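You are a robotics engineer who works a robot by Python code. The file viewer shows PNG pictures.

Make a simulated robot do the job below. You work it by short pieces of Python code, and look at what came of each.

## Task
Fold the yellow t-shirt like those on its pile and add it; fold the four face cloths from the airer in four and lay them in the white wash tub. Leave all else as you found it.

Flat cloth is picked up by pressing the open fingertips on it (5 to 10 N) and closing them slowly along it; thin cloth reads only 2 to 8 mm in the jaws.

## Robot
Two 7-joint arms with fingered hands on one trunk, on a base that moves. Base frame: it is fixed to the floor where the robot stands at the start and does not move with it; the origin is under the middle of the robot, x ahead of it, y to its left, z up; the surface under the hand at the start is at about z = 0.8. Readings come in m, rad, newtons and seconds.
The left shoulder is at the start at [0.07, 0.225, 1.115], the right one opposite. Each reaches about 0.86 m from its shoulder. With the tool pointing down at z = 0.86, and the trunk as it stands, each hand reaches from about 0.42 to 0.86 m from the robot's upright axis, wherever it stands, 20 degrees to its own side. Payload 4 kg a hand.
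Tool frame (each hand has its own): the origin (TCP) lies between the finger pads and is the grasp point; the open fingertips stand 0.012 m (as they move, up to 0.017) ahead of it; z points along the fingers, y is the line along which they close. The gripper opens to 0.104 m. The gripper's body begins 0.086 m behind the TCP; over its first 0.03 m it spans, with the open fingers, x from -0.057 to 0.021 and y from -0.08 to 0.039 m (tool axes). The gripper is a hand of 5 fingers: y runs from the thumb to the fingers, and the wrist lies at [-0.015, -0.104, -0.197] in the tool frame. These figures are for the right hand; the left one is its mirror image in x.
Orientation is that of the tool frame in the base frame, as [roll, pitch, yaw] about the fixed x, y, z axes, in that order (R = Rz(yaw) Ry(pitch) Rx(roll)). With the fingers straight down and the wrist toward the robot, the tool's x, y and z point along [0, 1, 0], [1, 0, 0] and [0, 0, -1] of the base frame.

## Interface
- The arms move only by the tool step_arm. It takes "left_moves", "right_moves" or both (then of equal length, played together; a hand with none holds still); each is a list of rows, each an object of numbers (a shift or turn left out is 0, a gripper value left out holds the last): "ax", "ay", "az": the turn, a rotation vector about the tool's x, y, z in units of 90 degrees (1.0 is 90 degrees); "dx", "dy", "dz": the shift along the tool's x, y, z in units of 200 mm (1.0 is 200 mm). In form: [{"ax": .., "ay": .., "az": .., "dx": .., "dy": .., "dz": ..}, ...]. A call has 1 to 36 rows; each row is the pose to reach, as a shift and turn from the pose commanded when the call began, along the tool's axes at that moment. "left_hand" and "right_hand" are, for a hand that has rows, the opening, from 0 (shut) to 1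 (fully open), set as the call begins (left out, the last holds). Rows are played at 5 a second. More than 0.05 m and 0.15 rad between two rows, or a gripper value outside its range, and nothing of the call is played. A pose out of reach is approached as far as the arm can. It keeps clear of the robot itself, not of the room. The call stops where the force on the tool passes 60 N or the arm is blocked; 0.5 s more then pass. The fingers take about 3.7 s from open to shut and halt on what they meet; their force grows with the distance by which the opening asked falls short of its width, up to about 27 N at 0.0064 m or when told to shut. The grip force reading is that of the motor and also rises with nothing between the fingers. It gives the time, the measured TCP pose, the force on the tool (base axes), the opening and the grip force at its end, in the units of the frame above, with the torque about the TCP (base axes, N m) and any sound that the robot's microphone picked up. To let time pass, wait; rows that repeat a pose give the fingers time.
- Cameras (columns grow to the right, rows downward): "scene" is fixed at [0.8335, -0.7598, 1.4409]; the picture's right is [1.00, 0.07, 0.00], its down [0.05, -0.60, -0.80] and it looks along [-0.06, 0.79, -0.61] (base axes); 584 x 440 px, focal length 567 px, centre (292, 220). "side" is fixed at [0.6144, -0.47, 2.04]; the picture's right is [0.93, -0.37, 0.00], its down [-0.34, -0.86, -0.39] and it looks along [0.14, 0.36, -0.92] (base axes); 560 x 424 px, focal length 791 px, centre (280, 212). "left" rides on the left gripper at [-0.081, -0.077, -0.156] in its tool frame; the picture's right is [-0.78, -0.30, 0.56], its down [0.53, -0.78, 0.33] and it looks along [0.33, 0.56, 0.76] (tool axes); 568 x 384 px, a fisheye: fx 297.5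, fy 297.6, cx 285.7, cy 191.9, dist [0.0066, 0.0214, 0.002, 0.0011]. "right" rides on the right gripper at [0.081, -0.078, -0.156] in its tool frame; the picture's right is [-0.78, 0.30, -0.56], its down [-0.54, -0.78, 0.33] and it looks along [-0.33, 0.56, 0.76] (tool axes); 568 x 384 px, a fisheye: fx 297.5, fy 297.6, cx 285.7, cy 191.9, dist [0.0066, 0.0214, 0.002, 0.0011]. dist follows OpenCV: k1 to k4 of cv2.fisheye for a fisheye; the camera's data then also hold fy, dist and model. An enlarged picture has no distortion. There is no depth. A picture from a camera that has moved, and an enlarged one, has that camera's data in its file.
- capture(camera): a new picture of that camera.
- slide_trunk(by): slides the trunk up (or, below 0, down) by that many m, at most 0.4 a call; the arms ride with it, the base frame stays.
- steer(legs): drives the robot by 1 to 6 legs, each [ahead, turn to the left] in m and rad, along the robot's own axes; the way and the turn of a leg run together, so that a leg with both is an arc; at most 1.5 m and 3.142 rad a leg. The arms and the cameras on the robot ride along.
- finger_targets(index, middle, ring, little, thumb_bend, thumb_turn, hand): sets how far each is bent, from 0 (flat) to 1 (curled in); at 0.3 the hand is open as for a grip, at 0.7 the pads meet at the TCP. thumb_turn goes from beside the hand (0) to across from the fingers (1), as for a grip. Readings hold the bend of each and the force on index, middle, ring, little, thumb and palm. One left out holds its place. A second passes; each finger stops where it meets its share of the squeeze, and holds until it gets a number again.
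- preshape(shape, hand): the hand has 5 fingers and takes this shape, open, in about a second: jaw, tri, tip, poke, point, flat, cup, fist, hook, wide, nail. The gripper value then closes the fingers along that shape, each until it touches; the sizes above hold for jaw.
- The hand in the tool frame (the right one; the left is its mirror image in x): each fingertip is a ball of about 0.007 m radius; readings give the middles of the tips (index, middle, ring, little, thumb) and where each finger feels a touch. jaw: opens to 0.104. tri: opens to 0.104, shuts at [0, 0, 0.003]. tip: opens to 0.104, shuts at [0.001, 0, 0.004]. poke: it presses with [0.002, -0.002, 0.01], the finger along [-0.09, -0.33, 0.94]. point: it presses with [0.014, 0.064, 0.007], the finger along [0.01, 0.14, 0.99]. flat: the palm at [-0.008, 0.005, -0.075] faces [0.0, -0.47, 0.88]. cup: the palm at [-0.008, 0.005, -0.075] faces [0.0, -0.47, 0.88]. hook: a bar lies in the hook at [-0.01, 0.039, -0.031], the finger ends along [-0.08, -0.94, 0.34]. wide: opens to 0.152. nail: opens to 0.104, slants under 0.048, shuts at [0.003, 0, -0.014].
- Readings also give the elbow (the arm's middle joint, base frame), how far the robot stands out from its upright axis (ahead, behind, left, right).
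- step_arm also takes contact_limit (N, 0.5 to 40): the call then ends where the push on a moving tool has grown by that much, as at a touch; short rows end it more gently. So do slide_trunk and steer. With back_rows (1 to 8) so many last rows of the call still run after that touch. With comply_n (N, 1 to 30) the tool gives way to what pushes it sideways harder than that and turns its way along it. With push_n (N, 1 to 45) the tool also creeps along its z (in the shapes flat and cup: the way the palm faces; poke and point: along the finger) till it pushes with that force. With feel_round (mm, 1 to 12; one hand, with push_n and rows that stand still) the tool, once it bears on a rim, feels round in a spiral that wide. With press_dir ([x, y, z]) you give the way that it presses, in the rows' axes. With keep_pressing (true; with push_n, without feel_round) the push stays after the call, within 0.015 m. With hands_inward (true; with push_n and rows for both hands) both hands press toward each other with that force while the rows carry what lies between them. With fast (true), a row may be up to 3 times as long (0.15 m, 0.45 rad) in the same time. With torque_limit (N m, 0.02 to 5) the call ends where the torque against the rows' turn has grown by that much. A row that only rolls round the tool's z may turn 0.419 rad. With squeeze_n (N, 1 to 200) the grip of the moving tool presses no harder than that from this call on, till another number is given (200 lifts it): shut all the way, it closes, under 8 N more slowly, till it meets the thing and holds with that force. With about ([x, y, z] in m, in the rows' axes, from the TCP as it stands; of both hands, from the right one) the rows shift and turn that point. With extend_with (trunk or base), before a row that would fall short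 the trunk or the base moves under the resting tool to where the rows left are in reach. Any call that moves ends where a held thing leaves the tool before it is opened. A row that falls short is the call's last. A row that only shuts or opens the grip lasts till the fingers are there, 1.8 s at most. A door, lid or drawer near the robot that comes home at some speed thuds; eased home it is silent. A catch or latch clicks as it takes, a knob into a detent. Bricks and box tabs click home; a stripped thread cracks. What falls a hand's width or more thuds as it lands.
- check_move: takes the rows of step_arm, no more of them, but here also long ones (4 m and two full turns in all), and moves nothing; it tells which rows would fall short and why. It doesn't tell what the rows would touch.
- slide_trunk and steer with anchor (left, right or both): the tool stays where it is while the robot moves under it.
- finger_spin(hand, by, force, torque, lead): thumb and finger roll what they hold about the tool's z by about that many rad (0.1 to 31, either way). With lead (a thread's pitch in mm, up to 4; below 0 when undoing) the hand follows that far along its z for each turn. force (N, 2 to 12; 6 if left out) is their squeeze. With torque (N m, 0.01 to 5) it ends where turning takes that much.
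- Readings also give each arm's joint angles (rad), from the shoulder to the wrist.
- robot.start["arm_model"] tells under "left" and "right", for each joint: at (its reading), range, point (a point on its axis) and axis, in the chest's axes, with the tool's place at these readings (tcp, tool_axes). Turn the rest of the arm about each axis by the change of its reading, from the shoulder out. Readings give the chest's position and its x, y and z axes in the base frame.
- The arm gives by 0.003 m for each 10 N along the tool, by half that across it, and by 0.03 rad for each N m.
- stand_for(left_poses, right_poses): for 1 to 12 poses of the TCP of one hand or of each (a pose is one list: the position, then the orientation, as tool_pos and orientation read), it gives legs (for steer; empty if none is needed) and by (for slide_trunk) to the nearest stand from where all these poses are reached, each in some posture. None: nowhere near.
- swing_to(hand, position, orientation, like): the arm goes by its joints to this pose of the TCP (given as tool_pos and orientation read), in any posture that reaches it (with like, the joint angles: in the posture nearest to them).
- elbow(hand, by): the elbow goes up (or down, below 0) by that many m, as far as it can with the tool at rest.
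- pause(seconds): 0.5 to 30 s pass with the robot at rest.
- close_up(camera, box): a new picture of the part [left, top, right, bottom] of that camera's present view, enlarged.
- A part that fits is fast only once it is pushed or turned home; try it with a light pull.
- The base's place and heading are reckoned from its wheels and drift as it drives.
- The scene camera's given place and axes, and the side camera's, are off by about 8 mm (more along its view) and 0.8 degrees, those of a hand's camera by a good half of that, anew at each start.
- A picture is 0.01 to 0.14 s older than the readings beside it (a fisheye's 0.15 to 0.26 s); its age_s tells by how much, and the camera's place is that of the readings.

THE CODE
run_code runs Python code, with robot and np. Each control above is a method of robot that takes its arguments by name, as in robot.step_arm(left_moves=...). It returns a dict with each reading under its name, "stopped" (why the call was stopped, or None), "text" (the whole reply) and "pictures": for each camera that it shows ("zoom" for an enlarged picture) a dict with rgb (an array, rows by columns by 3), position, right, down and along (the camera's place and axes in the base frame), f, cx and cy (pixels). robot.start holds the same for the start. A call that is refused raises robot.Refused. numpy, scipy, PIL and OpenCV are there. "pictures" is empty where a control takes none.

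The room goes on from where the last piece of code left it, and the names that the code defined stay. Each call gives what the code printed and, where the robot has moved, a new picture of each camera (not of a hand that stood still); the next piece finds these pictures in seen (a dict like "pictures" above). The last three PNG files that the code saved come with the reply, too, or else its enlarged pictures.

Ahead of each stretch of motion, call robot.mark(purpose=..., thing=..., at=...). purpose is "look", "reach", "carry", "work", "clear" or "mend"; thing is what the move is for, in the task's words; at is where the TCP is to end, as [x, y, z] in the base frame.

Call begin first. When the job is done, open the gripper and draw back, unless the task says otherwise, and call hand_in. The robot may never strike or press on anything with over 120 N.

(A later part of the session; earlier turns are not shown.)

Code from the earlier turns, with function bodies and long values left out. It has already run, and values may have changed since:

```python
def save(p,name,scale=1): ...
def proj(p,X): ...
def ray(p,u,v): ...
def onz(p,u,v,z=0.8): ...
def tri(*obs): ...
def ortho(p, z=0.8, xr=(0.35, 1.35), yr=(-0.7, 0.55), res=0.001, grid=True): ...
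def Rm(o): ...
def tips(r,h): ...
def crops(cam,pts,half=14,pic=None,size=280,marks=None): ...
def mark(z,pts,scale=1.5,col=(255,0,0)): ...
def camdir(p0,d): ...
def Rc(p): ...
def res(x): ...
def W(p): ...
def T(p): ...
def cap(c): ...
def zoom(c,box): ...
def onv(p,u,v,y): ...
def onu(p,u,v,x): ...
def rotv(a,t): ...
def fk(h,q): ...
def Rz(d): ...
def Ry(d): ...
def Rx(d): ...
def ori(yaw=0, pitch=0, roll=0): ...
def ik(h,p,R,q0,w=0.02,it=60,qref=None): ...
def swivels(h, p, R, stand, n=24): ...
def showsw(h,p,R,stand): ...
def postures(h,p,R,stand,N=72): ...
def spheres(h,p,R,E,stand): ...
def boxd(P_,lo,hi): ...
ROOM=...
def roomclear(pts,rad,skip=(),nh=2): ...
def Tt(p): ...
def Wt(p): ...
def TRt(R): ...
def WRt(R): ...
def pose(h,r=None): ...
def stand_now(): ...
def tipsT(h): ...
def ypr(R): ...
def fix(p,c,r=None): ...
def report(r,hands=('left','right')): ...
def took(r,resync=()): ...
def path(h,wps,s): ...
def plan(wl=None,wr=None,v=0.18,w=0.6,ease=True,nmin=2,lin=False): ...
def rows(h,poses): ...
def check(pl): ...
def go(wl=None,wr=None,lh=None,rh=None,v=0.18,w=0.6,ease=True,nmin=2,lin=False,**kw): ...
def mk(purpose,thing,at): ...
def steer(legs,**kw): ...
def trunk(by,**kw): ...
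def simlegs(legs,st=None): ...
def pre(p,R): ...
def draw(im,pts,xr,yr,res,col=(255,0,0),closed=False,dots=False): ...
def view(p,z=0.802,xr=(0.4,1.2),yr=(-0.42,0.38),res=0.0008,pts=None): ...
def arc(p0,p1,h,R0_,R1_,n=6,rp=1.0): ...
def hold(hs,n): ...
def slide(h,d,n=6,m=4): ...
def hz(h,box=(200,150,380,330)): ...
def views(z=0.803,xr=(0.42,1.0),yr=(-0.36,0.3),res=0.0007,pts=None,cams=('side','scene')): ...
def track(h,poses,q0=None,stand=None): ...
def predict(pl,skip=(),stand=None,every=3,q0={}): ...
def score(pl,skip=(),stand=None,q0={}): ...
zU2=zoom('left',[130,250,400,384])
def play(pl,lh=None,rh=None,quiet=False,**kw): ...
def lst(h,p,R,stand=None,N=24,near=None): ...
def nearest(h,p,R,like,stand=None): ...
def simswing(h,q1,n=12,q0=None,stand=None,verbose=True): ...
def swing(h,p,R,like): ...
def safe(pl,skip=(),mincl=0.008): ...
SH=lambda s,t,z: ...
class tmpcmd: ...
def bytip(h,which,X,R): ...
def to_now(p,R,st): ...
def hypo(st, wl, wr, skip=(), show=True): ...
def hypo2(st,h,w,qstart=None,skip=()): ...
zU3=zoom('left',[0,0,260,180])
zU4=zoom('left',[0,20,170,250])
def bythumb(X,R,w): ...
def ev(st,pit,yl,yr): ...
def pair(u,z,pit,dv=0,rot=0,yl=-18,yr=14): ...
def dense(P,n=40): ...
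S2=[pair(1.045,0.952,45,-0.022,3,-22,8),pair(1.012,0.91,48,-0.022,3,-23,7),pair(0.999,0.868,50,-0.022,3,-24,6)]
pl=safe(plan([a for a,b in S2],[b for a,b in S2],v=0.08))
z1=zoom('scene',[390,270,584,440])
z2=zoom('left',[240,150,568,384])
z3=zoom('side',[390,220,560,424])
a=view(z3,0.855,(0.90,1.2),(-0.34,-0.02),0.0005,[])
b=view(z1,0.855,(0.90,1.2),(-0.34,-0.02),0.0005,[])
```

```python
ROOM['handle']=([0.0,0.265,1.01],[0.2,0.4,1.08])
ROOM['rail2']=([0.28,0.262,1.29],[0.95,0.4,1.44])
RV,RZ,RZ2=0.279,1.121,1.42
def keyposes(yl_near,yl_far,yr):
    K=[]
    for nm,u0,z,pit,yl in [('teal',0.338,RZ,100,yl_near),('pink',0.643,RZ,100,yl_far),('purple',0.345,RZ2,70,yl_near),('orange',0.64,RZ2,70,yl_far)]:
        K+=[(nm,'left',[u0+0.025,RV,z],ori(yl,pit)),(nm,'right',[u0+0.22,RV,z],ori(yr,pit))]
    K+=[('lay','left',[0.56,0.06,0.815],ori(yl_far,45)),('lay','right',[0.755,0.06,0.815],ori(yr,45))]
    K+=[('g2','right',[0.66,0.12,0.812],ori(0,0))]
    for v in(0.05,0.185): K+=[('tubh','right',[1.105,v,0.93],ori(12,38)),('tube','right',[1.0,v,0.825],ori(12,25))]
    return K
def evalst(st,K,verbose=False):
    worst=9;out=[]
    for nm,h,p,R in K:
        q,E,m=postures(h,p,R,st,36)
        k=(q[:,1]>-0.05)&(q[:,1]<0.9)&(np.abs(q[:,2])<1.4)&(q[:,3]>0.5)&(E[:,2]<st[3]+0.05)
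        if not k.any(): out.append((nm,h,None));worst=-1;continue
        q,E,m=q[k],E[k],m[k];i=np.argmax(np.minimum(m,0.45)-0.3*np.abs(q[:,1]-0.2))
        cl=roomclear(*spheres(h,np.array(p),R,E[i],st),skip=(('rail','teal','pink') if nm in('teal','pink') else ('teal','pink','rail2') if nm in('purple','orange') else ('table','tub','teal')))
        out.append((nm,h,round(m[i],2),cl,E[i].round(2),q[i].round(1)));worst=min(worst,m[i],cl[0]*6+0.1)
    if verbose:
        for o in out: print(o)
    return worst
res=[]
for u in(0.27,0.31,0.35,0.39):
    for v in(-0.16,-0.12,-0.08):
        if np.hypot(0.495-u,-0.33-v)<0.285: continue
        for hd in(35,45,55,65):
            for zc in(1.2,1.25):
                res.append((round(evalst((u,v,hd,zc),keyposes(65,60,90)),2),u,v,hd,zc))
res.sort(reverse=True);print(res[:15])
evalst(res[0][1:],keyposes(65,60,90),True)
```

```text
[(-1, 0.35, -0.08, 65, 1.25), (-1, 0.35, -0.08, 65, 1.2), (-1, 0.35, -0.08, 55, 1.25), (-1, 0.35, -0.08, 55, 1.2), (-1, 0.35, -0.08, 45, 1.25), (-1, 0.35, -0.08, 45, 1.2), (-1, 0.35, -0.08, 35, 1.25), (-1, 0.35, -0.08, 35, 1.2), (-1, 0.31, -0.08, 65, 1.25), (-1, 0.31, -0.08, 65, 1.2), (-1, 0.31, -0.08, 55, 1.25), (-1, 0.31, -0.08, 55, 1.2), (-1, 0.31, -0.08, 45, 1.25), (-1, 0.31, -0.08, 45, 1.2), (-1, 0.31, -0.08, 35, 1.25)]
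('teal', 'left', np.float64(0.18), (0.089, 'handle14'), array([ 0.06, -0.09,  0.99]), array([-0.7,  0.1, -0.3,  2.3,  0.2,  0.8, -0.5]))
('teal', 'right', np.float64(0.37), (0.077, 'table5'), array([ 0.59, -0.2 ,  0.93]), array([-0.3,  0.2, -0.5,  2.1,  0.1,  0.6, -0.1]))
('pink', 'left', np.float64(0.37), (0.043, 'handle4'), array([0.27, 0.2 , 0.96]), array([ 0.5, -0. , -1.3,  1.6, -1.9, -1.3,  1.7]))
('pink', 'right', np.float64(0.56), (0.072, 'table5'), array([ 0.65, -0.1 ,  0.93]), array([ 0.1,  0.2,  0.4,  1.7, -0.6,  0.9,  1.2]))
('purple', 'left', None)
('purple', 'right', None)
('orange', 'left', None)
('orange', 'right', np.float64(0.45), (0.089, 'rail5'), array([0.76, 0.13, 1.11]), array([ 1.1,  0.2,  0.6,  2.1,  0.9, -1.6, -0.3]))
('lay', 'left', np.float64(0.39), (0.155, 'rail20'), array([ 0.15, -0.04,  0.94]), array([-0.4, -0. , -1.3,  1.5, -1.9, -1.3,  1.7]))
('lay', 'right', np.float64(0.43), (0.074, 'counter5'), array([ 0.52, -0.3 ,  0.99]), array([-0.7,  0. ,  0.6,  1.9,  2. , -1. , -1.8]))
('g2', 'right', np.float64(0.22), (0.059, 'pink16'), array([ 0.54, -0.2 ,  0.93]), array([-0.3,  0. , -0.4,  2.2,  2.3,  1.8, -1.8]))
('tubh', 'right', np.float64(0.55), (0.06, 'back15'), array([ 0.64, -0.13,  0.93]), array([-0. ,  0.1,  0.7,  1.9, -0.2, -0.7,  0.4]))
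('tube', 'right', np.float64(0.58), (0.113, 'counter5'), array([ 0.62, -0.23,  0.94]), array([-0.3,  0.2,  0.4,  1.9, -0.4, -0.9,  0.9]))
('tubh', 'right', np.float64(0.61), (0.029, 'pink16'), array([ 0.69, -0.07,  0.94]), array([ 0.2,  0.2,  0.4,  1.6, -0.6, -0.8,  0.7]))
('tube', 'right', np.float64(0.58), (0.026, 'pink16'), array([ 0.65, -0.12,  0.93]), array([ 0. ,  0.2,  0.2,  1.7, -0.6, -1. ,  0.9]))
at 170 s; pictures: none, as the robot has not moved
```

```python
def evg(st,K):
    worst=9
    for nm,h,p,R in K:
        q,E,m=postures(h,p,R,st,36)
        k=(q[:,1]>-0.05)&(q[:,1]<0.9)&(np.abs(q[:,2])<1.4)&(q[:,3]>0.5)&(E[:,2]<st[3]+0.05)
        if not k.any(): return -1
        worst=min(worst,m[k].max())
    return worst
K=keyposes(65,60,90)
groups={'teal':['teal'],'pink':['pink'],'purple':['purple'],'orange':['orange'],'lay':['lay','g2'],'tub':['tubh','tube']}
for (u,v) in [(0.2,-0.2),(0.23,-0.18),(0.265,-0.148),(0.3,-0.11)]:
    for hd in(30,40,50,60):
        row=[]
        for g,nms in groups.items():
            Kg=[k for k in K if k[0] in nms]
            row.append(g+' '+'/'.join('%.2f'%evg((u,v,hd,zc),Kg) for zc in ((1.27,1.35,1.43) if g in('purple','orange') else (1.2,1.27))))
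        print(u,v,hd,' | '.join(row))
```

```text
0.2 -0.2 30 teal 0.11/-1.00 | pink -1.00/-1.00 | purple -1.00/-1.00/-1.00 | orange -1.00/-1.00/-1.00 | lay 0.30/-1.00 | tub -1.00/-1.00
0.2 -0.2 40 teal 0.19/0.39 | pink -1.00/-1.00 | purple -1.00/-1.00/-1.00 | orange 0.48/0.51/0.56 | lay 0.23/0.38 | tub -1.00/-1.00
0.2 -0.2 50 teal 0.30/0.49 | pink -1.00/-1.00 | purple 0.01/-1.00/-1.00 | orange 0.44/0.43/0.44 | lay -1.00/-1.00 | tub -1.00/-1.00
0.2 -0.2 60 teal 0.41/0.59 | pink -1.00/-1.00 | purple 0.14/0.05/0.05 | orange -1.00/-1.00/-1.00 | lay -1.00/-1.00 | tub -1.00/-1.00
0.23 -0.18 30 teal 0.04/0.26 | pink -1.00/-1.00 | purple -1.00/-1.00/-1.00 | orange 0.45/0.47/0.47 | lay 0.21/0.37 | tub -1.00/-1.00
0.23 -0.18 40 teal 0.11/0.32 | pink -1.00/-1.00 | purple -1.00/-1.00/-1.00 | orange 0.43/0.48/0.51 | lay 0.15/0.34 | tub -1.00/-1.00
0.23 -0.18 50 teal 0.21/0.40 | pink 0.46/-1.00 | purple -1.00/-1.00/-1.00 | orange 0.39/0.41/0.44 | lay -1.00/-1.00 | tub -1.00/-1.00
0.23 -0.18 60 teal 0.31/0.50 | pink -1.00/-1.00 | purple 0.03/-1.00/-1.00 | orange -1.00/-1.00/-1.00 | lay -1.00/-1.00 | tub 0.79/0.51
0.265 -0.148 30 teal -1.00/0.20 | pink -1.00/-1.00 | purple -1.00/-1.00/-1.00 | orange 0.38/0.33/0.33 | lay 0.11/0.28 | tub -1.00/-1.00
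0.265 -0.148 40 teal 0.03/0.25 | pink 0.65/-1.00 | purple -1.00/-1.00/-1.00 | orange 0.35/0.42/0.48 | lay 0.07/0.27 | tub 0.51/-1.00
0.265 -0.148 50 teal 0.10/0.31 | pink 0.52/0.49 | purple -1.00/-1.00/-1.00 | orange 0.31/0.34/0.40 | lay 0.12/-1.00 | tub 0.89/0.66
0.265 -0.148 60 teal 0.19/0.39 | pink -1.00/-1.00 | purple -1.00/-1.00/-1.00 | orange -1.00/-1.00/-1.00 | lay -1.00/-1.00 | tub 0.83/0.94
0.3 -0.11 30 teal -1.00/0.17 | pink 0.54/0.51 | purple -1.00/-1.00/-1.00 | orange 0.22/0.21/0.21 | lay 0.03/0.24 | tub 0.51/-1.00
0.3 -0.11 40 teal -1.00/0.20 | pink 0.65/0.58 | purple -1.00/-1.00/-1.00 | orange 0.22/0.31/0.35 | lay 0.07/0.28 | tub 0.83/0.73
0.3 -0.11 50 teal 0.02/0.24 | pink 0.53/0.51 | purple -1.00/-1.00/-1.00 | orange 0.09/0.21/0.39 | lay -1.00/-1.00 | tub 0.76/0.90
0.3 -0.11 60 teal 0.09/0.30 | pink -1.00/-1.00 | purple -1.00/-1.00/-1.00 | orange -1.00/-1.00/-1.00 | lay -1.00/-1.00 | tub 0.66/0.85
at 170 s; pictures: none, as the robot has not moved
```

```python
def bestpost(h,p,R,st,skip=()):
    q,E,m=postures(h,p,R,st,48)
    k=(q[:,1]>-0.1)&(q[:,3]>0.5)&(E[:,2]<st[3]+0.1)&(np.abs(q[:,2])<1.7)
    if not k.any(): return None
    q,E,m=q[k],E[k],m[k];sc=[]
    for i in range(len(q)):
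        cl=roomclear(*spheres(h,np.array(p),R,E[i],st),skip=skip);sc.append((min(m[i],cl[0]*5),round(m[i],2),cl,E[i].round(2),q[i].round(1)))
    return max(sc,key=lambda t:t[0])
st0=(0.265,-0.148,48)
for zc in(1.2,1.27,1.35,1.43):
    for pit in(50,75,100):
        o=[]
        for y in(65,90,110,125):
            b=bestpost('left',[0.37,RV,RZ2],ori(y,pit),st0+(zc,),skip=('teal','pink'));o.append('%.2f'%b[0] if b else ' -- ')
        o2=[]
        for y in(90,110,125,140):
            b=bestpost('right',[0.565,RV,RZ2],ori(y,pit),st0+(zc,),skip=('teal','pink'));o2.append('%.2f'%b[0] if b else ' -- ')
        print(zc,pit,'L',o,'R',o2)
for d in(0.1,0.15,0.2):
    st=(0.265-d*np.cos(np.radians(48)),-0.148-d*np.sin(np.radians(48)),48,1.27)
    print(d,bestpost('left',[0.37,RV,RZ2],ori(70,70),st,skip=('teal','pink')),bestpost('right',[0.565,RV,RZ2],ori(90,70),st,skip=('teal','pink')))
```

```text
1.2 50 L [' -- ', ' -- ', ' -- ', ' -- '] R ['0.10', '0.07', '0.04', '0.01']
1.2 75 L [' -- ', '-0.23', '-0.18', '-0.23'] R ['0.12', '0.07', '0.01', '-0.07']
1.2 100 L [' -- ', ' -- ', '0.14', '0.04'] R ['0.14', '0.09', '0.02', '-0.07']
1.27 50 L [' -- ', ' -- ', ' -- ', ' -- '] R ['0.10', '0.07', '0.04', '0.01']
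1.27 75 L [' -- ', ' -- ', '-0.18', '-0.15'] R ['0.12', '0.07', '0.01', '-0.07']
1.27 100 L [' -- ', ' -- ', '0.14', '0.11'] R ['0.14', '0.09', '0.02', '-0.07']
1.35 50 L [' -- ', ' -- ', ' -- ', ' -- '] R ['0.10', '0.07', '0.04', '0.01']
1.35 75 L [' -- ', ' -- ', '0.09', '0.09'] R ['0.12', '0.07', '0.01', '-0.07']
1.35 100 L [' -- ', ' -- ', '0.14', '0.11'] R ['0.14', '0.09', '0.02', '-0.07']
1.43 50 L [' -- ', ' -- ', ' -- ', ' -- '] R ['0.10', '0.07', '0.04', '0.01']
1.43 75 L [' -- ', ' -- ', '0.12', '0.09'] R ['0.12', '0.07', '0.01', '-0.07']
1.43 100 L [' -- ', '0.08', '0.14', '0.11'] R ['0.14', '0.09', '0.02', '-0.07']
0.1 (np.float64(0.0588928759928975), np.float64(0.06), (0.013, 'rail215'), array([0.28, 0.17, 1.09]), array([ 0.9, -0.1, -0.4,  2.5, -0.7, -1.6,  0. ])) (0.10999999999999999, np.float64(0.72), (0.022, 'rail215'), array([ 0.72, -0.22,  1.35]), array([ 1.8,  0.6, -1.5,  1.8, -0.1, -0.5,  1.8]))
0.15 (0.065, np.float64(0.2), (0.013, 'rail215'), array([0.24, 0.14, 1.09]), array([ 0.9, -0. , -0.3,  2.3, -0.6, -1.5,  0.1])) (0.10999999999999999, np.float64(0.86), (0.022, 'rail215'), array([ 0.67, -0.24,  1.37]), array([ 1.9,  0.5, -1.7,  1.6, -0.3, -0.4,  2.1]))
0.2 (0.065, np.float64(0.36), (0.013, 'rail215'), array([0.21, 0.1 , 1.09]), array([ 0.9, -0. , -0.3,  2.1, -0.6, -1.3,  0.2])) (0.10999999999999999, np.float64(0.64), (0.022, 'rail215'), array([ 0.63, -0.25,  1.36]), array([ 1.9,  0.4, -1.7,  1.4, -0.6, -0.3,  2.4]))
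at 170 s; pictures: none, as the robot has not moved
```

```python
pL,RL_=pose('left');pR,RR_=pose('right')
oL=pL+RL_@np.array([0,0.013,0]);oR=pR+RR_@np.array([0,0.013,0])
wl=[(oL+[-0.05,0.012,0.012],RL_),(oL+[-0.10,0.015,0.06],ori(-20,52)),([0.80,-0.11,1.03],ori(-8,62)),([0.715,-0.125,1.09],ori(8,75))]
wr=[(oR+[-0.05,0.002,0.012],RR_),(oR+[-0.09,0.0,0.065],ori(8,50)),([0.86,-0.26,1.04],ori(20,60)),([0.815,-0.30,1.10],ori(36,75))]
with tmpcmd({'left':(oL,RL_),'right':(oR,RR_)}): pl=plan(wl,wr,v=0.15,w=0.6)
predict(pl,every=2)
for i in range(0,len(pl['left']),2):
    p,R=pl['right'][i];p2,R2=pl['left'][i];print(i,np.linalg.norm(p+R@np.array([0.081,-0.078,-0.156])-p2-R2@np.array([-0.081,-0.077,-0.156])).round(3),end=' ')
for h in pl:
    p,R=pl[h][-1];print(h,Rz(48)@(p-[0.265,-0.148,0])+[0.265,-0.148,0])
print(robot.check_move(left_moves=rows('left',pl['left']),right_moves=rows('right',pl['right']))['text'].split('\n')[0])
```

```text
left 1 [ 0.976 -0.104  0.883] elbow [0.5  0.11 0.98] q [ 0.46  0.12 -0.51  1.09 -0.2   0.07  0.51] err 0.0 0.0 (0.05, 'tub15')
left 3 [ 0.926 -0.097  0.913] elbow [0.44 0.12 0.96] q [ 0.28  0.16 -0.46  1.43 -0.22 -0.09  0.49] err 0.0 0.0 (0.085, 'teal5')
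left 5 [ 0.881 -0.097  0.959] elbow [0.39 0.1  0.94] q [ 0.12  0.09 -0.38  1.71 -0.32 -0.21  0.44] err 0.0 0.0 (0.103, 'table6')
left 7 [ 0.835 -0.104  1.001] elbow [0.33 0.05 0.94] q [-0.06 -0.07 -0.33  1.91 -0.48 -0.22  0.37] err 0.0 0.0 (0.117, 'table7')
left 9 [ 0.787 -0.112  1.04 ] elbow [ 0.27 -0.03  0.96] q [-0.28 -0.32 -0.32  2.06 -0.69 -0.09  0.28] err 0.0 0.0 (0.126, 'rail20')
left 11 [ 0.736 -0.121  1.076] elbow [0.25 0.02 0.96] q [-0.31 -0.15 -0.62  2.09 -1.98 -0.5   1.48] err 0.0 0.0 (0.126, 'rail20')
left 13 [ 0.715 -0.125  1.09 ] elbow [0.24 0.02 0.96] q [-0.32 -0.13 -0.71  2.09 -2.1  -0.64  1.52] err 0.0 0.0 (0.126, 'rail20')
right 1 [ 0.984 -0.236  0.882] elbow [ 0.51 -0.44  1.  ] q [ 0.53  0.24 -0.83  1.14 -1.22 -0.5   1.82] err 0.0 0.0 (0.018, 'counter8')
right 3 [ 0.938 -0.236  0.914] elbow [ 0.48 -0.47  0.99] q [ 0.43  0.34 -0.82  1.45 -0.99 -0.58  1.55] err 0.0 0.0 (0.022, 'counter8')
right 5 [ 0.906 -0.239  0.965] elbow [ 0.47 -0.51  1.  ] q [ 0.4   0.46 -0.82  1.7  -0.83 -0.62  1.43] err 0.0 0.0 (0.044, 'scoop8')
right 7 [ 0.879 -0.25   1.01 ] elbow [ 0.45 -0.54  1.01] q [ 0.37  0.59 -0.79  1.87 -0.83 -0.55  1.46] err 0.0 0.0 (0.049, 'scoop8')
right 9 [ 0.853 -0.265  1.051] elbow [ 0.42 -0.57  1.02] q [ 0.28  0.68 -0.67  1.98 -0.95 -0.38  1.61] err 0.0 0.0 (0.058, 'scoop9')
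right 11 [ 0.826 -0.288  1.087] elbow [ 0.36 -0.48  0.96] q [ 0.01  0.35 -0.1   1.99 -1.28  0.3   1.76] err 0.0 0.0 (0.051, 'scoop10')
right 13 [ 0.815 -0.3    1.1  ] elbow [ 0.35 -0.47  0.95] q [-0.01  0.29  0.01  1.97 -1.15  0.47  1.66] err 0.0 0.0 (0.046, 'scoop10')
0 0.062 2 0.07 4 0.072 6 0.08 8 0.091 10 0.107 12 0.126 left [0.54901644 0.20180518 1.09      ]
right [0.74597985 0.1590218  1.1       ]
every row is in reach
at 171 s; pictures: scene, side
```

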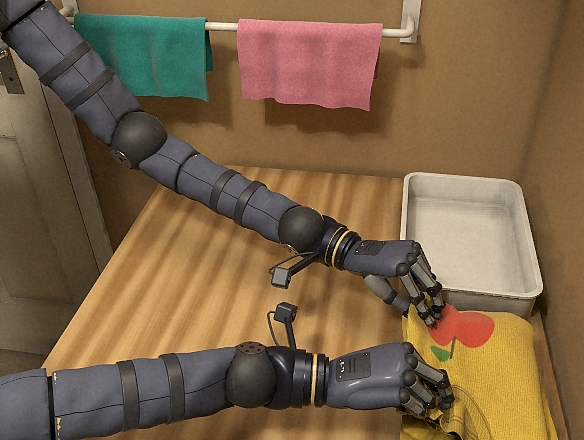

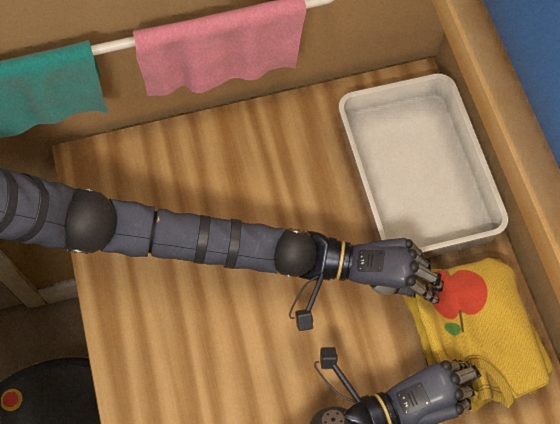

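```python
mk('clear','yellow t-shirt',[0.92,-0.232,0.95])
r=play({'left':slide('left',oL-pL,5,1),'right':slide('right',oR-pR,5,1)},lh=0.33,rh=0.33)
pL,RL_=pose('left');pR,RR_=pose('right')
wl=[(pL+[-0.045,0.012,0.018],RL_),(pL+[-0.085,0.016,0.07],ori(-22,48))]
wr=[(pR+[-0.045,0.004,0.02],ori(6,48)),(pR+[-0.08,0.008,0.075],ori(6,45))]
pl=safe(plan(wl,wr,v=0.09,w=0.6))
r=play(pl)
z1=zoom('scene',[390,270,584,440]);z3=zoom('side',[390,240,560,424])
save(z1['rgb'],'a.png',1.8);save(z3['rgb'],'c.png',1.6)
```

```text
t 172.2 stopped: None stand [ 0.265 -0.148  0.208  1.27 ]
  left [ 1.0017 -0.1108  0.8792] ypr [-23.9  50.1   0.1] F [-0.6  3.6  0.8] w 0.0357 gf 0.1 ff [0.0, 0.0, 0.1, 0.0, 0.0, 0.1] elbow [0.522 0.088 0.998] q [ 0.55  0.06 -0.5   0.92 -0.2   0.14  0.5 ]
  right [ 1.011  -0.2376  0.8781] ypr [ 6.1 49.9 -0.3] F [-0.9 -1.5 -0.7] w 0.0362 gf 0.0 ff [0.0, 0.0, 0.0, 0.0, 0.0, 0.0] elbow [ 0.535 -0.421  1.01 ] q [ 0.61  0.2  -0.84  0.99 -1.32 -0.47  1.96]
  extra {"left joints allow a turn about the tool's z of": [2.094, -0.349], "right joints allow a turn about the tool's z of": [1.396, -1.571]}
{'left': ((0.038, 'tub14'), 'err 0.000', 'dq 0.13', 'lim 0.48', array([0.45, 0.15, 0.97]), array([ 0.32,  0.26, -0.54,  1.59, -0.16, -0.3 ,  0.54])), 'right': ((0.022, 'counter8'), 'err 0.000', 'dq 0.16', 'lim 0.60', array([ 0.5 , -0.48,  1.  ]), array([ 0.51,  0.39, -0.86,  1.62, -0.62, -0.74,  1.26]))}
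t 174.6 stopped: None stand [ 0.265 -0.148  0.208  1.269]
  left [ 0.9169 -0.0947  0.9485] ypr [-22.   48.2  -0.1] F [-0.6  1.9  1.5] w 0.0357 gf 0.1 ff [0.0, 0.1, 0.0, 0.1, 0.1, 0.1] elbow [0.454 0.154 0.971] q [ 0.33  0.27 -0.56  1.59 -0.19 -0.29  0.58]
  right [ 0.9304 -0.2291  0.9533] ypr [ 6.  45.2 -0.2] F [-1.4 -0.4 -1.2] w 0.0361 gf 0.0 ff [0.0, 0.0, 0.0, 0.1, 0.0, 0.0] elbow [ 0.5   -0.486  1.005] q [ 0.52  0.4  -0.88  1.62 -0.63 -0.75  1.28]
  extra {"left joints allow a turn about the tool's z of": [5.236, -0.349], "right joints allow a turn about the tool's z of": [1.222, -5.76]}
at 175 s; pictures: scene, right, left, side, a.png, c.png
```

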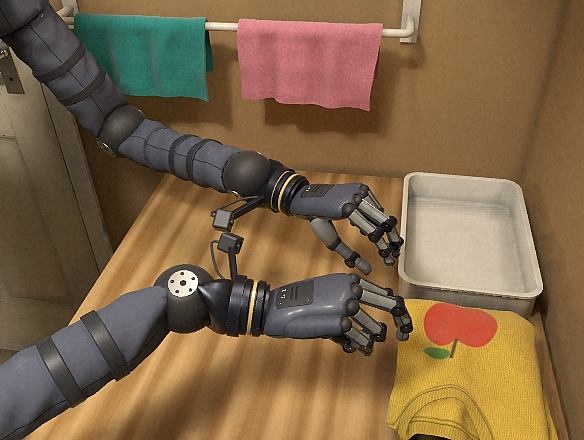

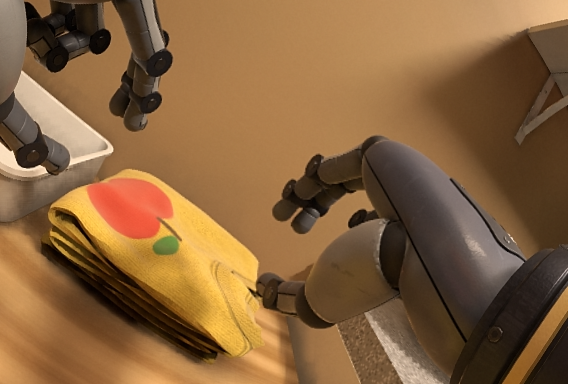

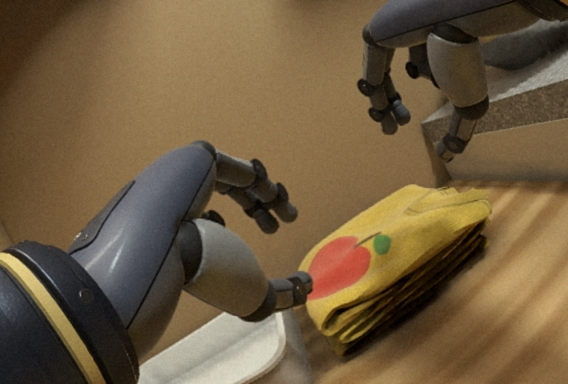

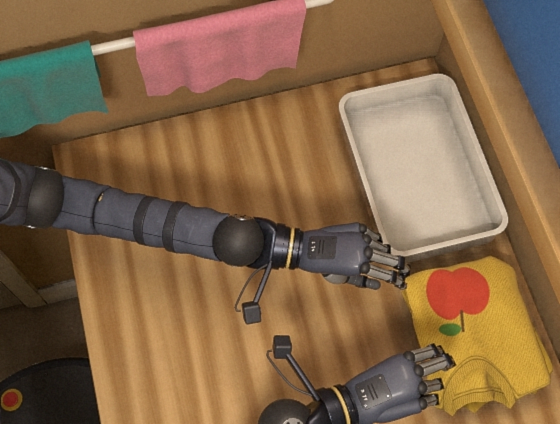

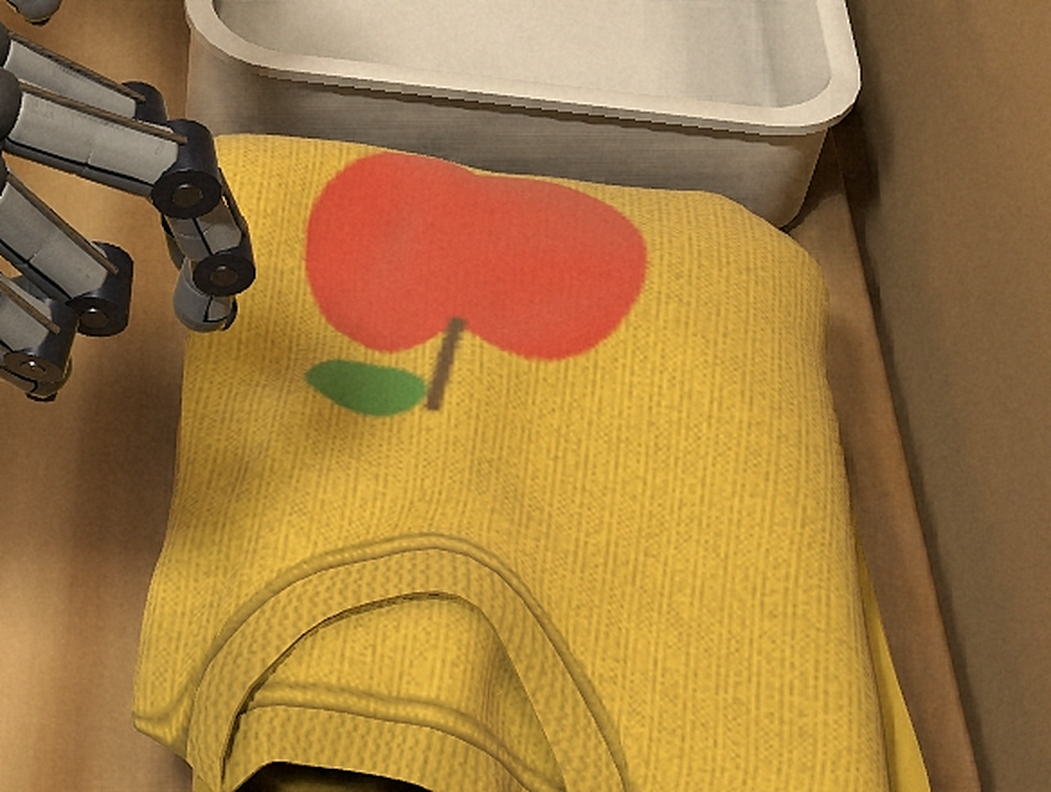

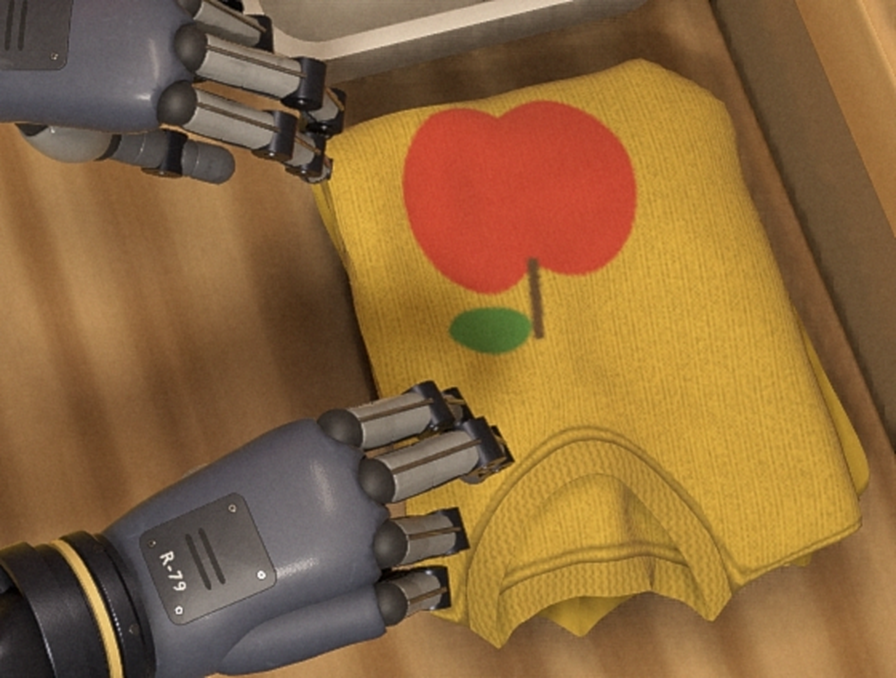

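```python
a=view(z3,0.86,(0.90,1.2),(-0.34,-0.02),0.0005,[])
b=view(z1,0.86,(0.90,1.2),(-0.34,-0.02),0.0005,[])
save(np.hstack([a,b]),'a.png',1)
z2=zoom('right',[20,150,290,384]);save(z2['rgb'],'b.png',1.6)
z4=zoom('left',[280,160,510,370]);save(z4['rgb'],'c.png',1.6)
```

```text
at 175 s; pictures: a.png, b.png, c.png
```

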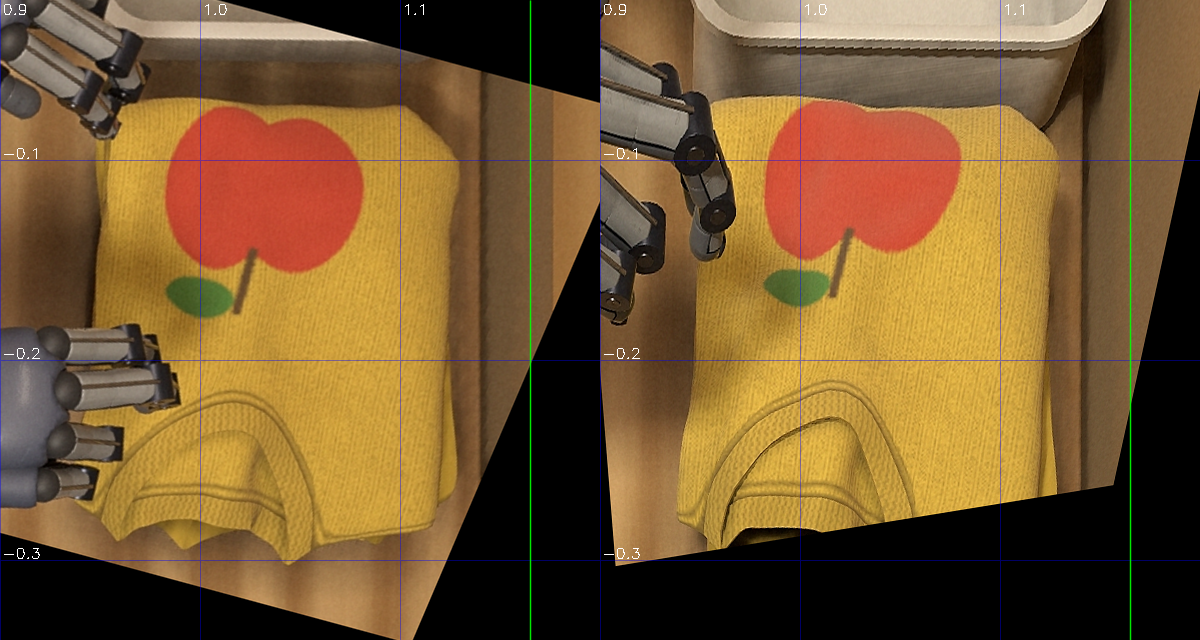

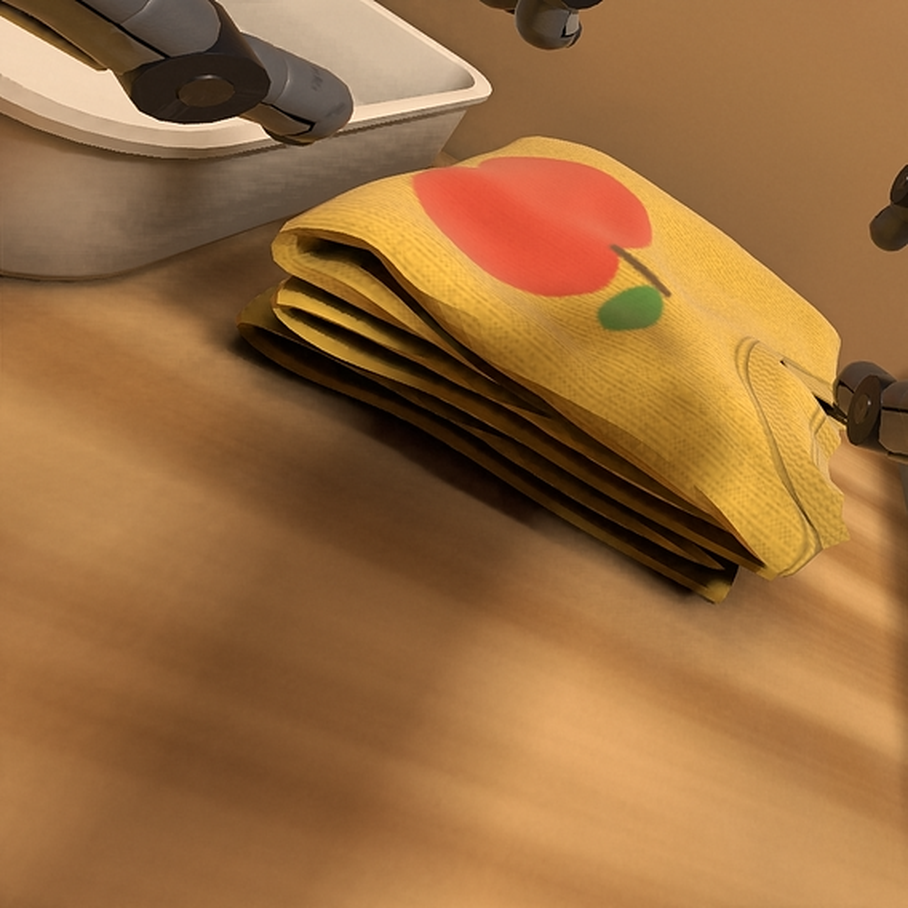

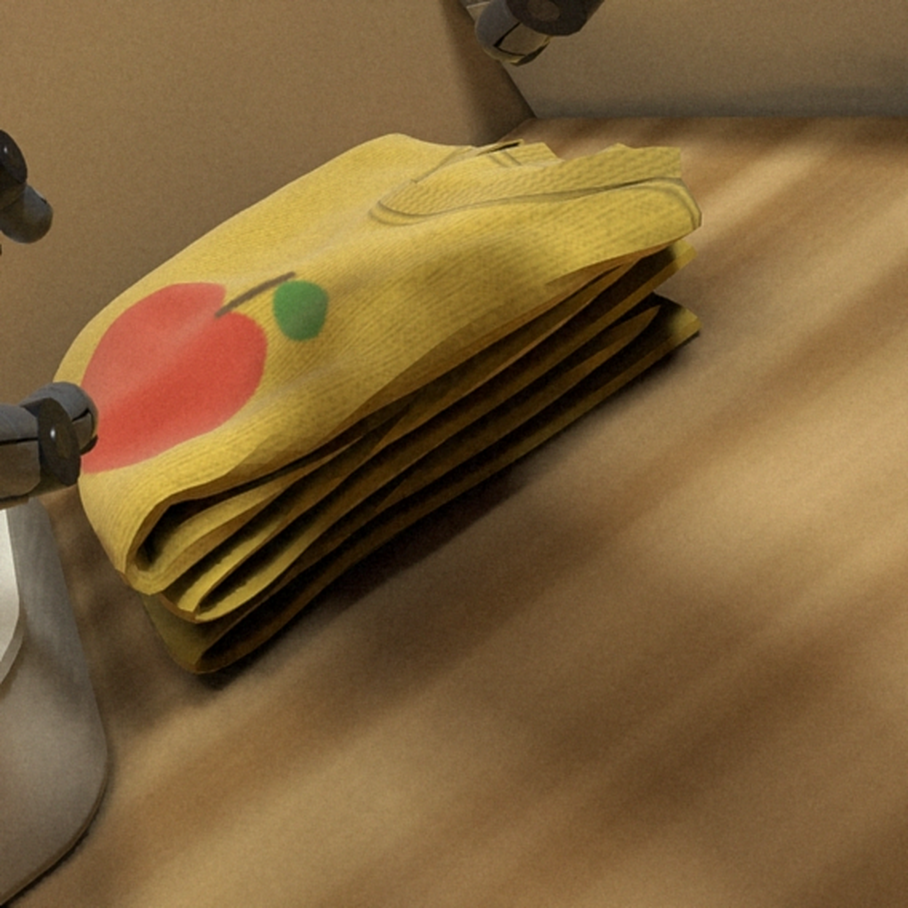

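```python
ROOM['pile']=([0.94,-0.31,0.8],[1.135,-0.065,0.875])
def nat(h,p,R,st,skip=()):
    # natural posture: q2 near 0.15
    q,E,m=postures(h,p,R,st,72)
    k=(q[:,1]>-0.02)&(q[:,3]>0.5)&(E[:,2]<st[3])&(np.abs(q[:,2])<1.7)&(q[:,1]<0.9)
    if not k.any(): return None
    q,E,m=q[k],E[k],m[k];i=np.argmax(np.minimum(m,0.5)-0.5*np.abs(q[:,1]-0.15)-0.1*np.abs(q[:,2]))
    return round(m[i],2),roomclear(*spheres(h,np.array(p),R,E[i],st),skip=skip),E[i].round(2),q[i].round(1)
def laycfg(c,al,sep=0.195,spread=13):
    ax=Rz(al)@np.array([1,0,0]);n=Rz(al)@np.array([0,1,0]);c=np.array([c[0],c[1],0.])
    e=c-n*0.05;s=c+n*0.06
    return {'Ls':(s-ax*sep/2+[0,0,0.925],ori(90+al-spread,55)),'Rs':(s+ax*sep/2+[0,0,0.925],ori(90+al+spread-8,55)),
            'Le':(e-ax*sep/2+[0,0,0.818],ori(90+al-spread,42)),'Re':(e+ax*sep/2+[0,0,0.818],ori(90+al+spread-8,42))}
for st in [(0.265,-0.148,44,1.25),(0.287,-0.128,42,1.27)]:
  print(st)
  for al in(-20,-40,-55,-70):
    for c in[(0.72,0.12),(0.76,0.06)]:
        cf=laycfg(c,al);o=[]
        for k,(p,R) in cf.items():
            n_=nat('left' if k[0]=='L' else 'right',p,R,st,skip=('teal',));o.append(k+(' %.2f %.2f'%(n_[0],n_[1][0]) if n_ else ' --'))
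        for y in(al,al+180):
            n_=nat('right',[c[0],c[1],0.812],ori(y,0),st,skip=('teal',));o.append('g%d'%y+(' %.2f %.2f'%(n_[0],n_[1][0]) if n_ else ' --'))
        print(al,c,' | '.join(o))
  for v in(0.05,0.185):
    for y in(10,25):
        print('tub',v,y,nat('right',[1.105,v,0.93],ori(y,38),st,skip=('pink',)),nat('right',[1.0,v,0.825],ori(y,25),st,skip=('pink',)))
```

```text
(0.265, -0.148, 44, 1.25)
-20 (0.72, 0.12) Ls 0.53 0.06 | Rs 0.54 0.07 | Le 0.42 0.04 | Re 0.58 0.04 | g-20 0.13 0.01 | g160 0.51 0.06
-20 (0.76, 0.06) Ls -- | Rs 0.54 0.07 | Le -- | Re 0.58 0.04 | g-20 0.24 0.06 | g160 0.48 0.06
-40 (0.72, 0.12) Ls 0.56 0.02 | Rs 0.53 0.06 | Le 0.53 0.04 | Re 0.53 0.04 | g-40 0.14 0.01 | g140 0.51 0.06
-40 (0.76, 0.06) Ls 0.53 0.05 | Rs 0.57 0.05 | Le 0.50 0.04 | Re 0.55 0.04 | g-40 0.03 0.06 | g140 0.48 0.06
-55 (0.72, 0.12) Ls 0.53 -0.00 | Rs 0.54 0.06 | Le 0.55 0.04 | Re 0.53 0.04 | g-55 0.11 0.01 | g125 0.49 0.06
-55 (0.76, 0.06) Ls 0.55 0.05 | Rs 0.57 0.05 | Le 0.53 0.04 | Re 0.53 0.04 | g-55 0.16 0.06 | g125 0.51 0.06
-70 (0.72, 0.12) Ls 0.55 -0.02 | Rs 0.54 0.06 | Le 0.55 0.04 | Re 0.51 0.04 | g-70 0.11 0.00 | g110 0.52 0.06
-70 (0.76, 0.06) Ls 0.55 0.04 | Rs 0.51 0.06 | Le 0.53 0.04 | Re 0.53 0.04 | g-70 0.15 0.06 | g110 0.48 0.06
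tub 0.05 10 (np.float64(0.56), (0.061, 'back15'), array([ 0.65, -0.17,  0.99]), array([ 0.6,  0.2,  0.1,  1.2, -0.7, -0.6,  0.8])) (np.float64(0.55), (0.003, 'tub15'), array([ 0.6 , -0.21,  0.95]), array([ 0.3,  0.1, -0. ,  1.3, -0.6, -0.8,  0.9]))
tub 0.05 25 (np.float64(0.56), (0.054, 'back15'), array([ 0.64, -0.17,  0.98]), array([ 0.5,  0.2,  0.3,  1.2,  0. , -0.5, -0. ])) (np.float64(0.57), (0.003, 'tub15'), array([ 0.59, -0.22,  0.95]), array([ 0.3,  0.2,  0.1,  1.4, -0.2, -0.6,  0.4]))
tub 0.185 10 None (np.float64(0.54), (0.003, 'tub15'), array([ 0.67, -0.12,  1.02]), array([ 0.8,  0.1, -0.6,  0.8, -0.6, -0.9,  1.4]))
tub 0.185 25 (np.float64(0.55), (0.054, 'back15'), array([ 0.69, -0.11,  1.05]), array([ 0.9,  0.1, -0.1,  0.7, -0.7, -0.4,  0.9])) (np.float64(0.55), (0.003, 'tub15'), array([ 0.65, -0.15,  1.  ]), array([ 0.6,  0.1, -0.3,  0.9, -0.5, -0.6,  0.9]))
(0.287, -0.128, 42, 1.27)
-20 (0.72, 0.12) Ls 0.54 0.06 | Rs 0.57 0.07 | Le 0.43 0.04 | Re 0.56 0.04 | g-20 0.13 0.01 | g160 0.48 0.06
-20 (0.76, 0.06) Ls 0.34 0.09 | Rs 0.57 0.07 | Le -- | Re 0.56 0.04 | g-20 0.24 0.06 | g160 0.51 0.06
-40 (0.72, 0.12) Ls 0.56 0.02 | Rs 0.58 0.05 | Le 0.56 0.04 | Re 0.59 0.04 | g-40 0.14 0.01 | g140 0.47 0.06
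-40 (0.76, 0.06) Ls 0.54 0.05 | Rs 0.54 0.06 | Le 0.51 0.04 | Re 0.53 0.04 | g-40 0.03 0.06 | g140 0.49 0.06
-55 (0.72, 0.12) Ls 0.52 -0.00 | Rs 0.53 0.07 | Le 0.52 0.04 | Re 0.52 0.04 | g-55 0.11 0.01 | g125 0.51 0.06
-55 (0.76, 0.06) Ls 0.54 0.06 | Rs 0.55 0.07 | Le 0.56 0.04 | Re 0.57 0.04 | g-55 0.11 0.06 | g125 0.47 0.06
-70 (0.72, 0.12) Ls 0.54 -0.02 | Rs 0.54 0.07 | Le 0.53 0.04 | Re 0.57 0.04 | g-70 0.11 0.00 | g110 0.55 0.06
-70 (0.76, 0.06) Ls 0.53 0.04 | Rs 0.52 0.07 | Le 0.56 0.04 | Re 0.52 0.04 | g-70 0.15 0.06 | g110 0.50 0.06
tub 0.05 10 (np.float64(0.57), (0.061, 'back15'), array([ 0.65, -0.18,  0.99]), array([ 0.5,  0.2,  0.1,  1.2, -0.7, -0.6,  0.8])) (np.float64(0.52), (0.003, 'tub15'), array([ 0.6 , -0.2 ,  0.96]), array([ 0.3,  0.1, -0. ,  1.4, -0.6, -0.8,  0.9]))
tub 0.05 25 (np.float64(0.56), (0.054, 'back15'), array([ 0.65, -0.18,  0.99]), array([ 0.5,  0.2,  0.2,  1.3,  0. , -0.4,  0. ])) (np.float64(0.54), (0.003, 'tub15'), array([ 0.59, -0.22,  0.96]), array([ 0.2,  0.1,  0.1,  1.4, -0.2, -0.6,  0.3]))
tub 0.185 10 (np.float64(0.55), (0.061, 'back15'), array([ 0.71, -0.1 ,  1.07]), array([ 0.9,  0.1, -0.5,  0.7, -0.8, -0.7,  1.5])) (np.float64(0.55), (0.003, 'tub15'), array([ 0.68, -0.13,  1.03]), array([ 0.7,  0.1, -0.7,  0.8, -0.6, -0.9,  1.4]))
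tub 0.185 25 (np.float64(0.55), (0.054, 'back15'), array([ 0.7 , -0.12,  1.05]), array([ 0.8,  0.1, -0.2,  0.8, -0.7, -0.4,  0.9])) (np.float64(0.53), (0.003, 'tub15'), array([ 0.66, -0.15,  1.  ]), array([ 0.6,  0.1, -0.3,  1. , -0.5, -0.6,  0.9]))
at 175 s; pictures: none, as the robot has not moved
```

```python
B=(0.265,-0.148,44,1.269)
def fromB(p,R,st=B): return to_now(p,R,st)
eL=fromB([0.40,0.185,1.10],ori(62,92));eR=fromB([0.60,0.175,1.10],ori(86,92))
print(eL[0],ypr(eL[1]),eR[0],ypr(eR[1]))
wl=[([0.80,-0.06,1.02],ori(-8,62)),eL];wr=[([0.85,-0.20,1.03],ori(18,60)),eR]
pl=plan(wl,wr,v=0.18,w=0.6)
predict(pl,every=2)
for i in range(0,len(pl['left']),2):
    p,R=pl['right'][i];p2,R2=pl['left'][i];print(i,np.linalg.norm(p+R@np.array([0.081,-0.078,-0.156])-p2-R2@np.array([-0.081,-0.077,-0.156])).round(3),end=' ')
print(robot.check_move(left_moves=rows('left',pl['left']),right_moves=rows('right',pl['right']))['text'].split('\n')[0])
for h,p,y in(('left',[0.363,RV,RZ],70),('right',[0.558,RV,RZ],90),('left',[0.668,RV,RZ],60),('right',[0.863,RV,RZ],85)):
    print(h,nat(h,p,ori(y,100),B,skip=('rail','teal','pink')))
```

```text
[ 0.59295124 -0.00154436  1.1       ] [18.2 92.   0. ] [ 0.73040179 -0.14717178  1.1       ] [42.2 92.   0. ]
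left 1 [ 0.892 -0.087  0.966] elbow [0.42 0.14 0.96] q [ 0.21  0.22 -0.48  1.72 -0.29 -0.32  0.57] err 0.0 0.0 (0.066, 'teal5')
left 3 [ 0.828 -0.068  1.005] elbow [0.33 0.09 0.94] q [-0.07  0.06 -0.33  1.98 -0.54 -0.26  0.53] err 0.0 0.0 (0.118, 'table7')
left 5 [ 0.762 -0.049  1.038] elbow [ 0.23 -0.    0.96] q [-0.38 -0.23 -0.21  2.15 -0.78  0.03  0.47] err 0.0 0.0 (0.126, 'rail20')
left 7 [ 0.693 -0.029  1.067] elbow [ 0.17 -0.05  1.01] q [-0.64 -0.38 -0.21  2.23 -0.41  0.4  -0.06] err 0.0 0.0 (0.126, 'rail20')
left 9 [ 0.622 -0.01   1.092] elbow [ 0.12 -0.05  1.05] q [-0.84 -0.36 -0.27  2.25 -0.19  0.76 -0.33] err 0.0 0.0 (0.126, 'rail20')
left 11 [ 0.593 -0.002  1.1  ] elbow [ 0.1  -0.05  1.07] q [-0.92 -0.37 -0.27  2.24 -0.18  0.92 -0.35] err 0.0 0.0 (0.126, 'rail20')
right 1 [ 0.913 -0.223  0.972] elbow [ 0.49 -0.5   1.  ] q [ 0.48  0.43 -0.87  1.71 -0.67 -0.73  1.3 ] err 0.0 0.0 (0.045, 'scoop7')
right 3 [ 0.868 -0.207  1.015] elbow [ 0.46 -0.52  1.  ] q [ 0.39  0.5  -0.86  1.89 -0.82 -0.66  1.37] err 0.0 0.0 (0.061, 'scoop7')
right 5 [ 0.826 -0.19   1.047] elbow [ 0.42 -0.52  0.99] q [ 0.25  0.51 -0.78  1.98 -1.14 -0.49  1.6 ] err 0.0 0.0 (0.062, 'counter9')
right 7 [ 0.785 -0.173  1.074] elbow [ 0.4  -0.52  0.98] q [ 0.16  0.51 -0.75  2.01 -1.77 -0.41  2.2 ] err 0.0 0.0 (0.06, 'counter9')
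right 9 [ 0.746 -0.155  1.094] elbow [ 0.42 -0.55  1.  ] q [ 0.27  0.61 -0.96  1.98 -2.11 -0.65  2.58] err 0.0 0.0 (0.055, 'counter10')
right 11 [ 0.73  -0.147  1.1  ] elbow [ 0.43 -0.55  1.01] q [ 0.31  0.62 -1.03  1.95 -2.2  -0.74  2.68] err 0.0 0.0 (0.05, 'counter10')
0 0.067 2 0.071 4 0.077 6 0.086 8 0.097 10 0.108 every row is in reach
left (np.float64(0.28), (0.098, 'handle14'), array([ 0.02, -0.03,  0.99]), array([-0.6,  0.1, -0.2,  2.2,  0.5,  1. , -0.9]))
right (np.float64(0.56), (0.106, 'table5'), array([ 0.58, -0.21,  0.96]), array([ 0.3,  0.2, -0.8,  1.6,  0.4,  0.7, -0.1]))
left (np.float64(0.54), (0.038, 'handle5'), array([0.26, 0.2 , 0.99]), array([ 0.5,  0.1, -1.1,  1.5, -1.9, -1.4,  1.7]))
right (np.float64(0.55), (0.103, 'tub12'), array([ 0.67, -0.13,  1.03]), array([ 0.7,  0.1, -0.3,  0.8, -0.1,  1.1,  0.7]))
at 175 s; pictures: scene, side
```

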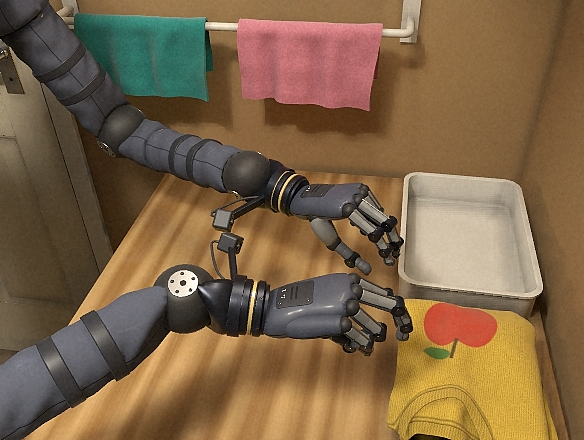

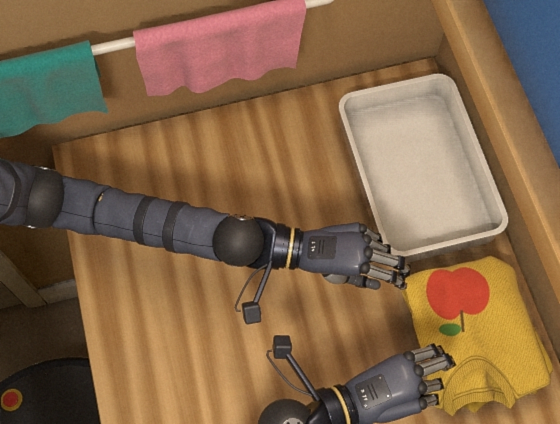

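```python
qL,EL=nearest('left',*eL,np.array([-0.5,0.08,-0.3,2.2,0.6,0.9,-0.9]));print(qL.round(2),EL.round(2))
qR,ER=nearest('right',*eR,np.array([0.1,0.15,-0.6,1.9,0.4,0.6,-0.1]));print(qR.round(2),ER.round(2))
print(simswing('left',qL,8));print(simswing('right',qR,8))
```

```text
[-0.73  0.07 -0.52  2.24  0.41  0.98 -0.98] [0.13 0.09 1.01]
[ 0.05  0.42 -0.67  1.95  0.4   0.54 -0.05] [ 0.37 -0.5   0.96]
0.0 [ 0.917 -0.095  0.949] cam [ 0.73 -0.11  1.  ] E [0.45 0.15 0.97] (0.051, 'teal5')
0.12 [ 0.865 -0.133  0.948] cam [ 0.68 -0.12  0.97] E [0.41 0.15 0.96] (0.061, 'teal5')
0.25 [ 0.815 -0.158  0.961] cam [ 0.62 -0.13  0.96] E [0.37 0.14 0.95] (0.071, 'teal5')
0.38 [ 0.77  -0.167  0.983] cam [ 0.58 -0.14  0.96] E [0.33 0.13 0.94] (0.08, 'teal5')
0.5 [ 0.729 -0.161  1.011] cam [ 0.54 -0.15  0.96] E [0.29 0.12 0.95] (0.096, 'teal5')
0.62 [ 0.694 -0.139  1.04 ] cam [ 0.52 -0.15  0.97] E [0.24 0.11 0.95] (0.11, 'table12')
0.75 [ 0.661 -0.103  1.066] cam [ 0.5  -0.15  0.98] E [0.2  0.11 0.97] (0.109, 'handle5')
0.88 [ 0.629 -0.056  1.087] cam [ 0.48 -0.14  1.  ] E [0.16 0.1  0.99] (0.113, 'handle5')
1.0 [ 0.593 -0.002  1.1  ] cam [ 0.47 -0.13  1.02] E [0.13 0.09 1.01] (0.12, 'handle5')
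(0.051, 'teal5')
0.0 [ 0.931 -0.23   0.954] cam [ 0.76 -0.17  1.01] E [ 0.5  -0.49  1.01] (0.042, 'scoop7')
0.12 [ 0.902 -0.193  0.94 ] cam [ 0.72 -0.16  1.  ] E [ 0.48 -0.49  1.  ] (0.045, 'counter7')
0.25 [ 0.872 -0.16   0.938] cam [ 0.69 -0.16  1.  ] E [ 0.47 -0.49  0.99] (0.042, 'counter8')
0.38 [ 0.84  -0.132  0.949] cam [ 0.66 -0.17  1.  ] E [ 0.45 -0.49  0.98] (0.037, 'counter8')
0.5 [ 0.811 -0.113  0.969] cam [ 0.63 -0.17  1.  ] E [ 0.44 -0.49  0.98] (0.037, 'counter8')
0.62 [ 0.784 -0.104  0.998] cam [ 0.61 -0.18  1.  ] E [ 0.42 -0.49  0.97] (0.037, 'counter9')
0.75 [ 0.762 -0.106  1.031] cam [ 0.59 -0.18  1.  ] E [ 0.4  -0.49  0.97] (0.038, 'counter9')
0.88 [ 0.744 -0.121  1.067] cam [ 0.57 -0.19  1.01] E [ 0.39 -0.5   0.97] (0.044, 'counter9')
1.0 [ 0.73  -0.147  1.1  ] cam [ 0.56 -0.19  1.02] E [ 0.37 -0.5   0.96] (0.05, 'counter10')
(0.037, 'counter8')
at 175 s; pictures: none, as the robot has not moved
```

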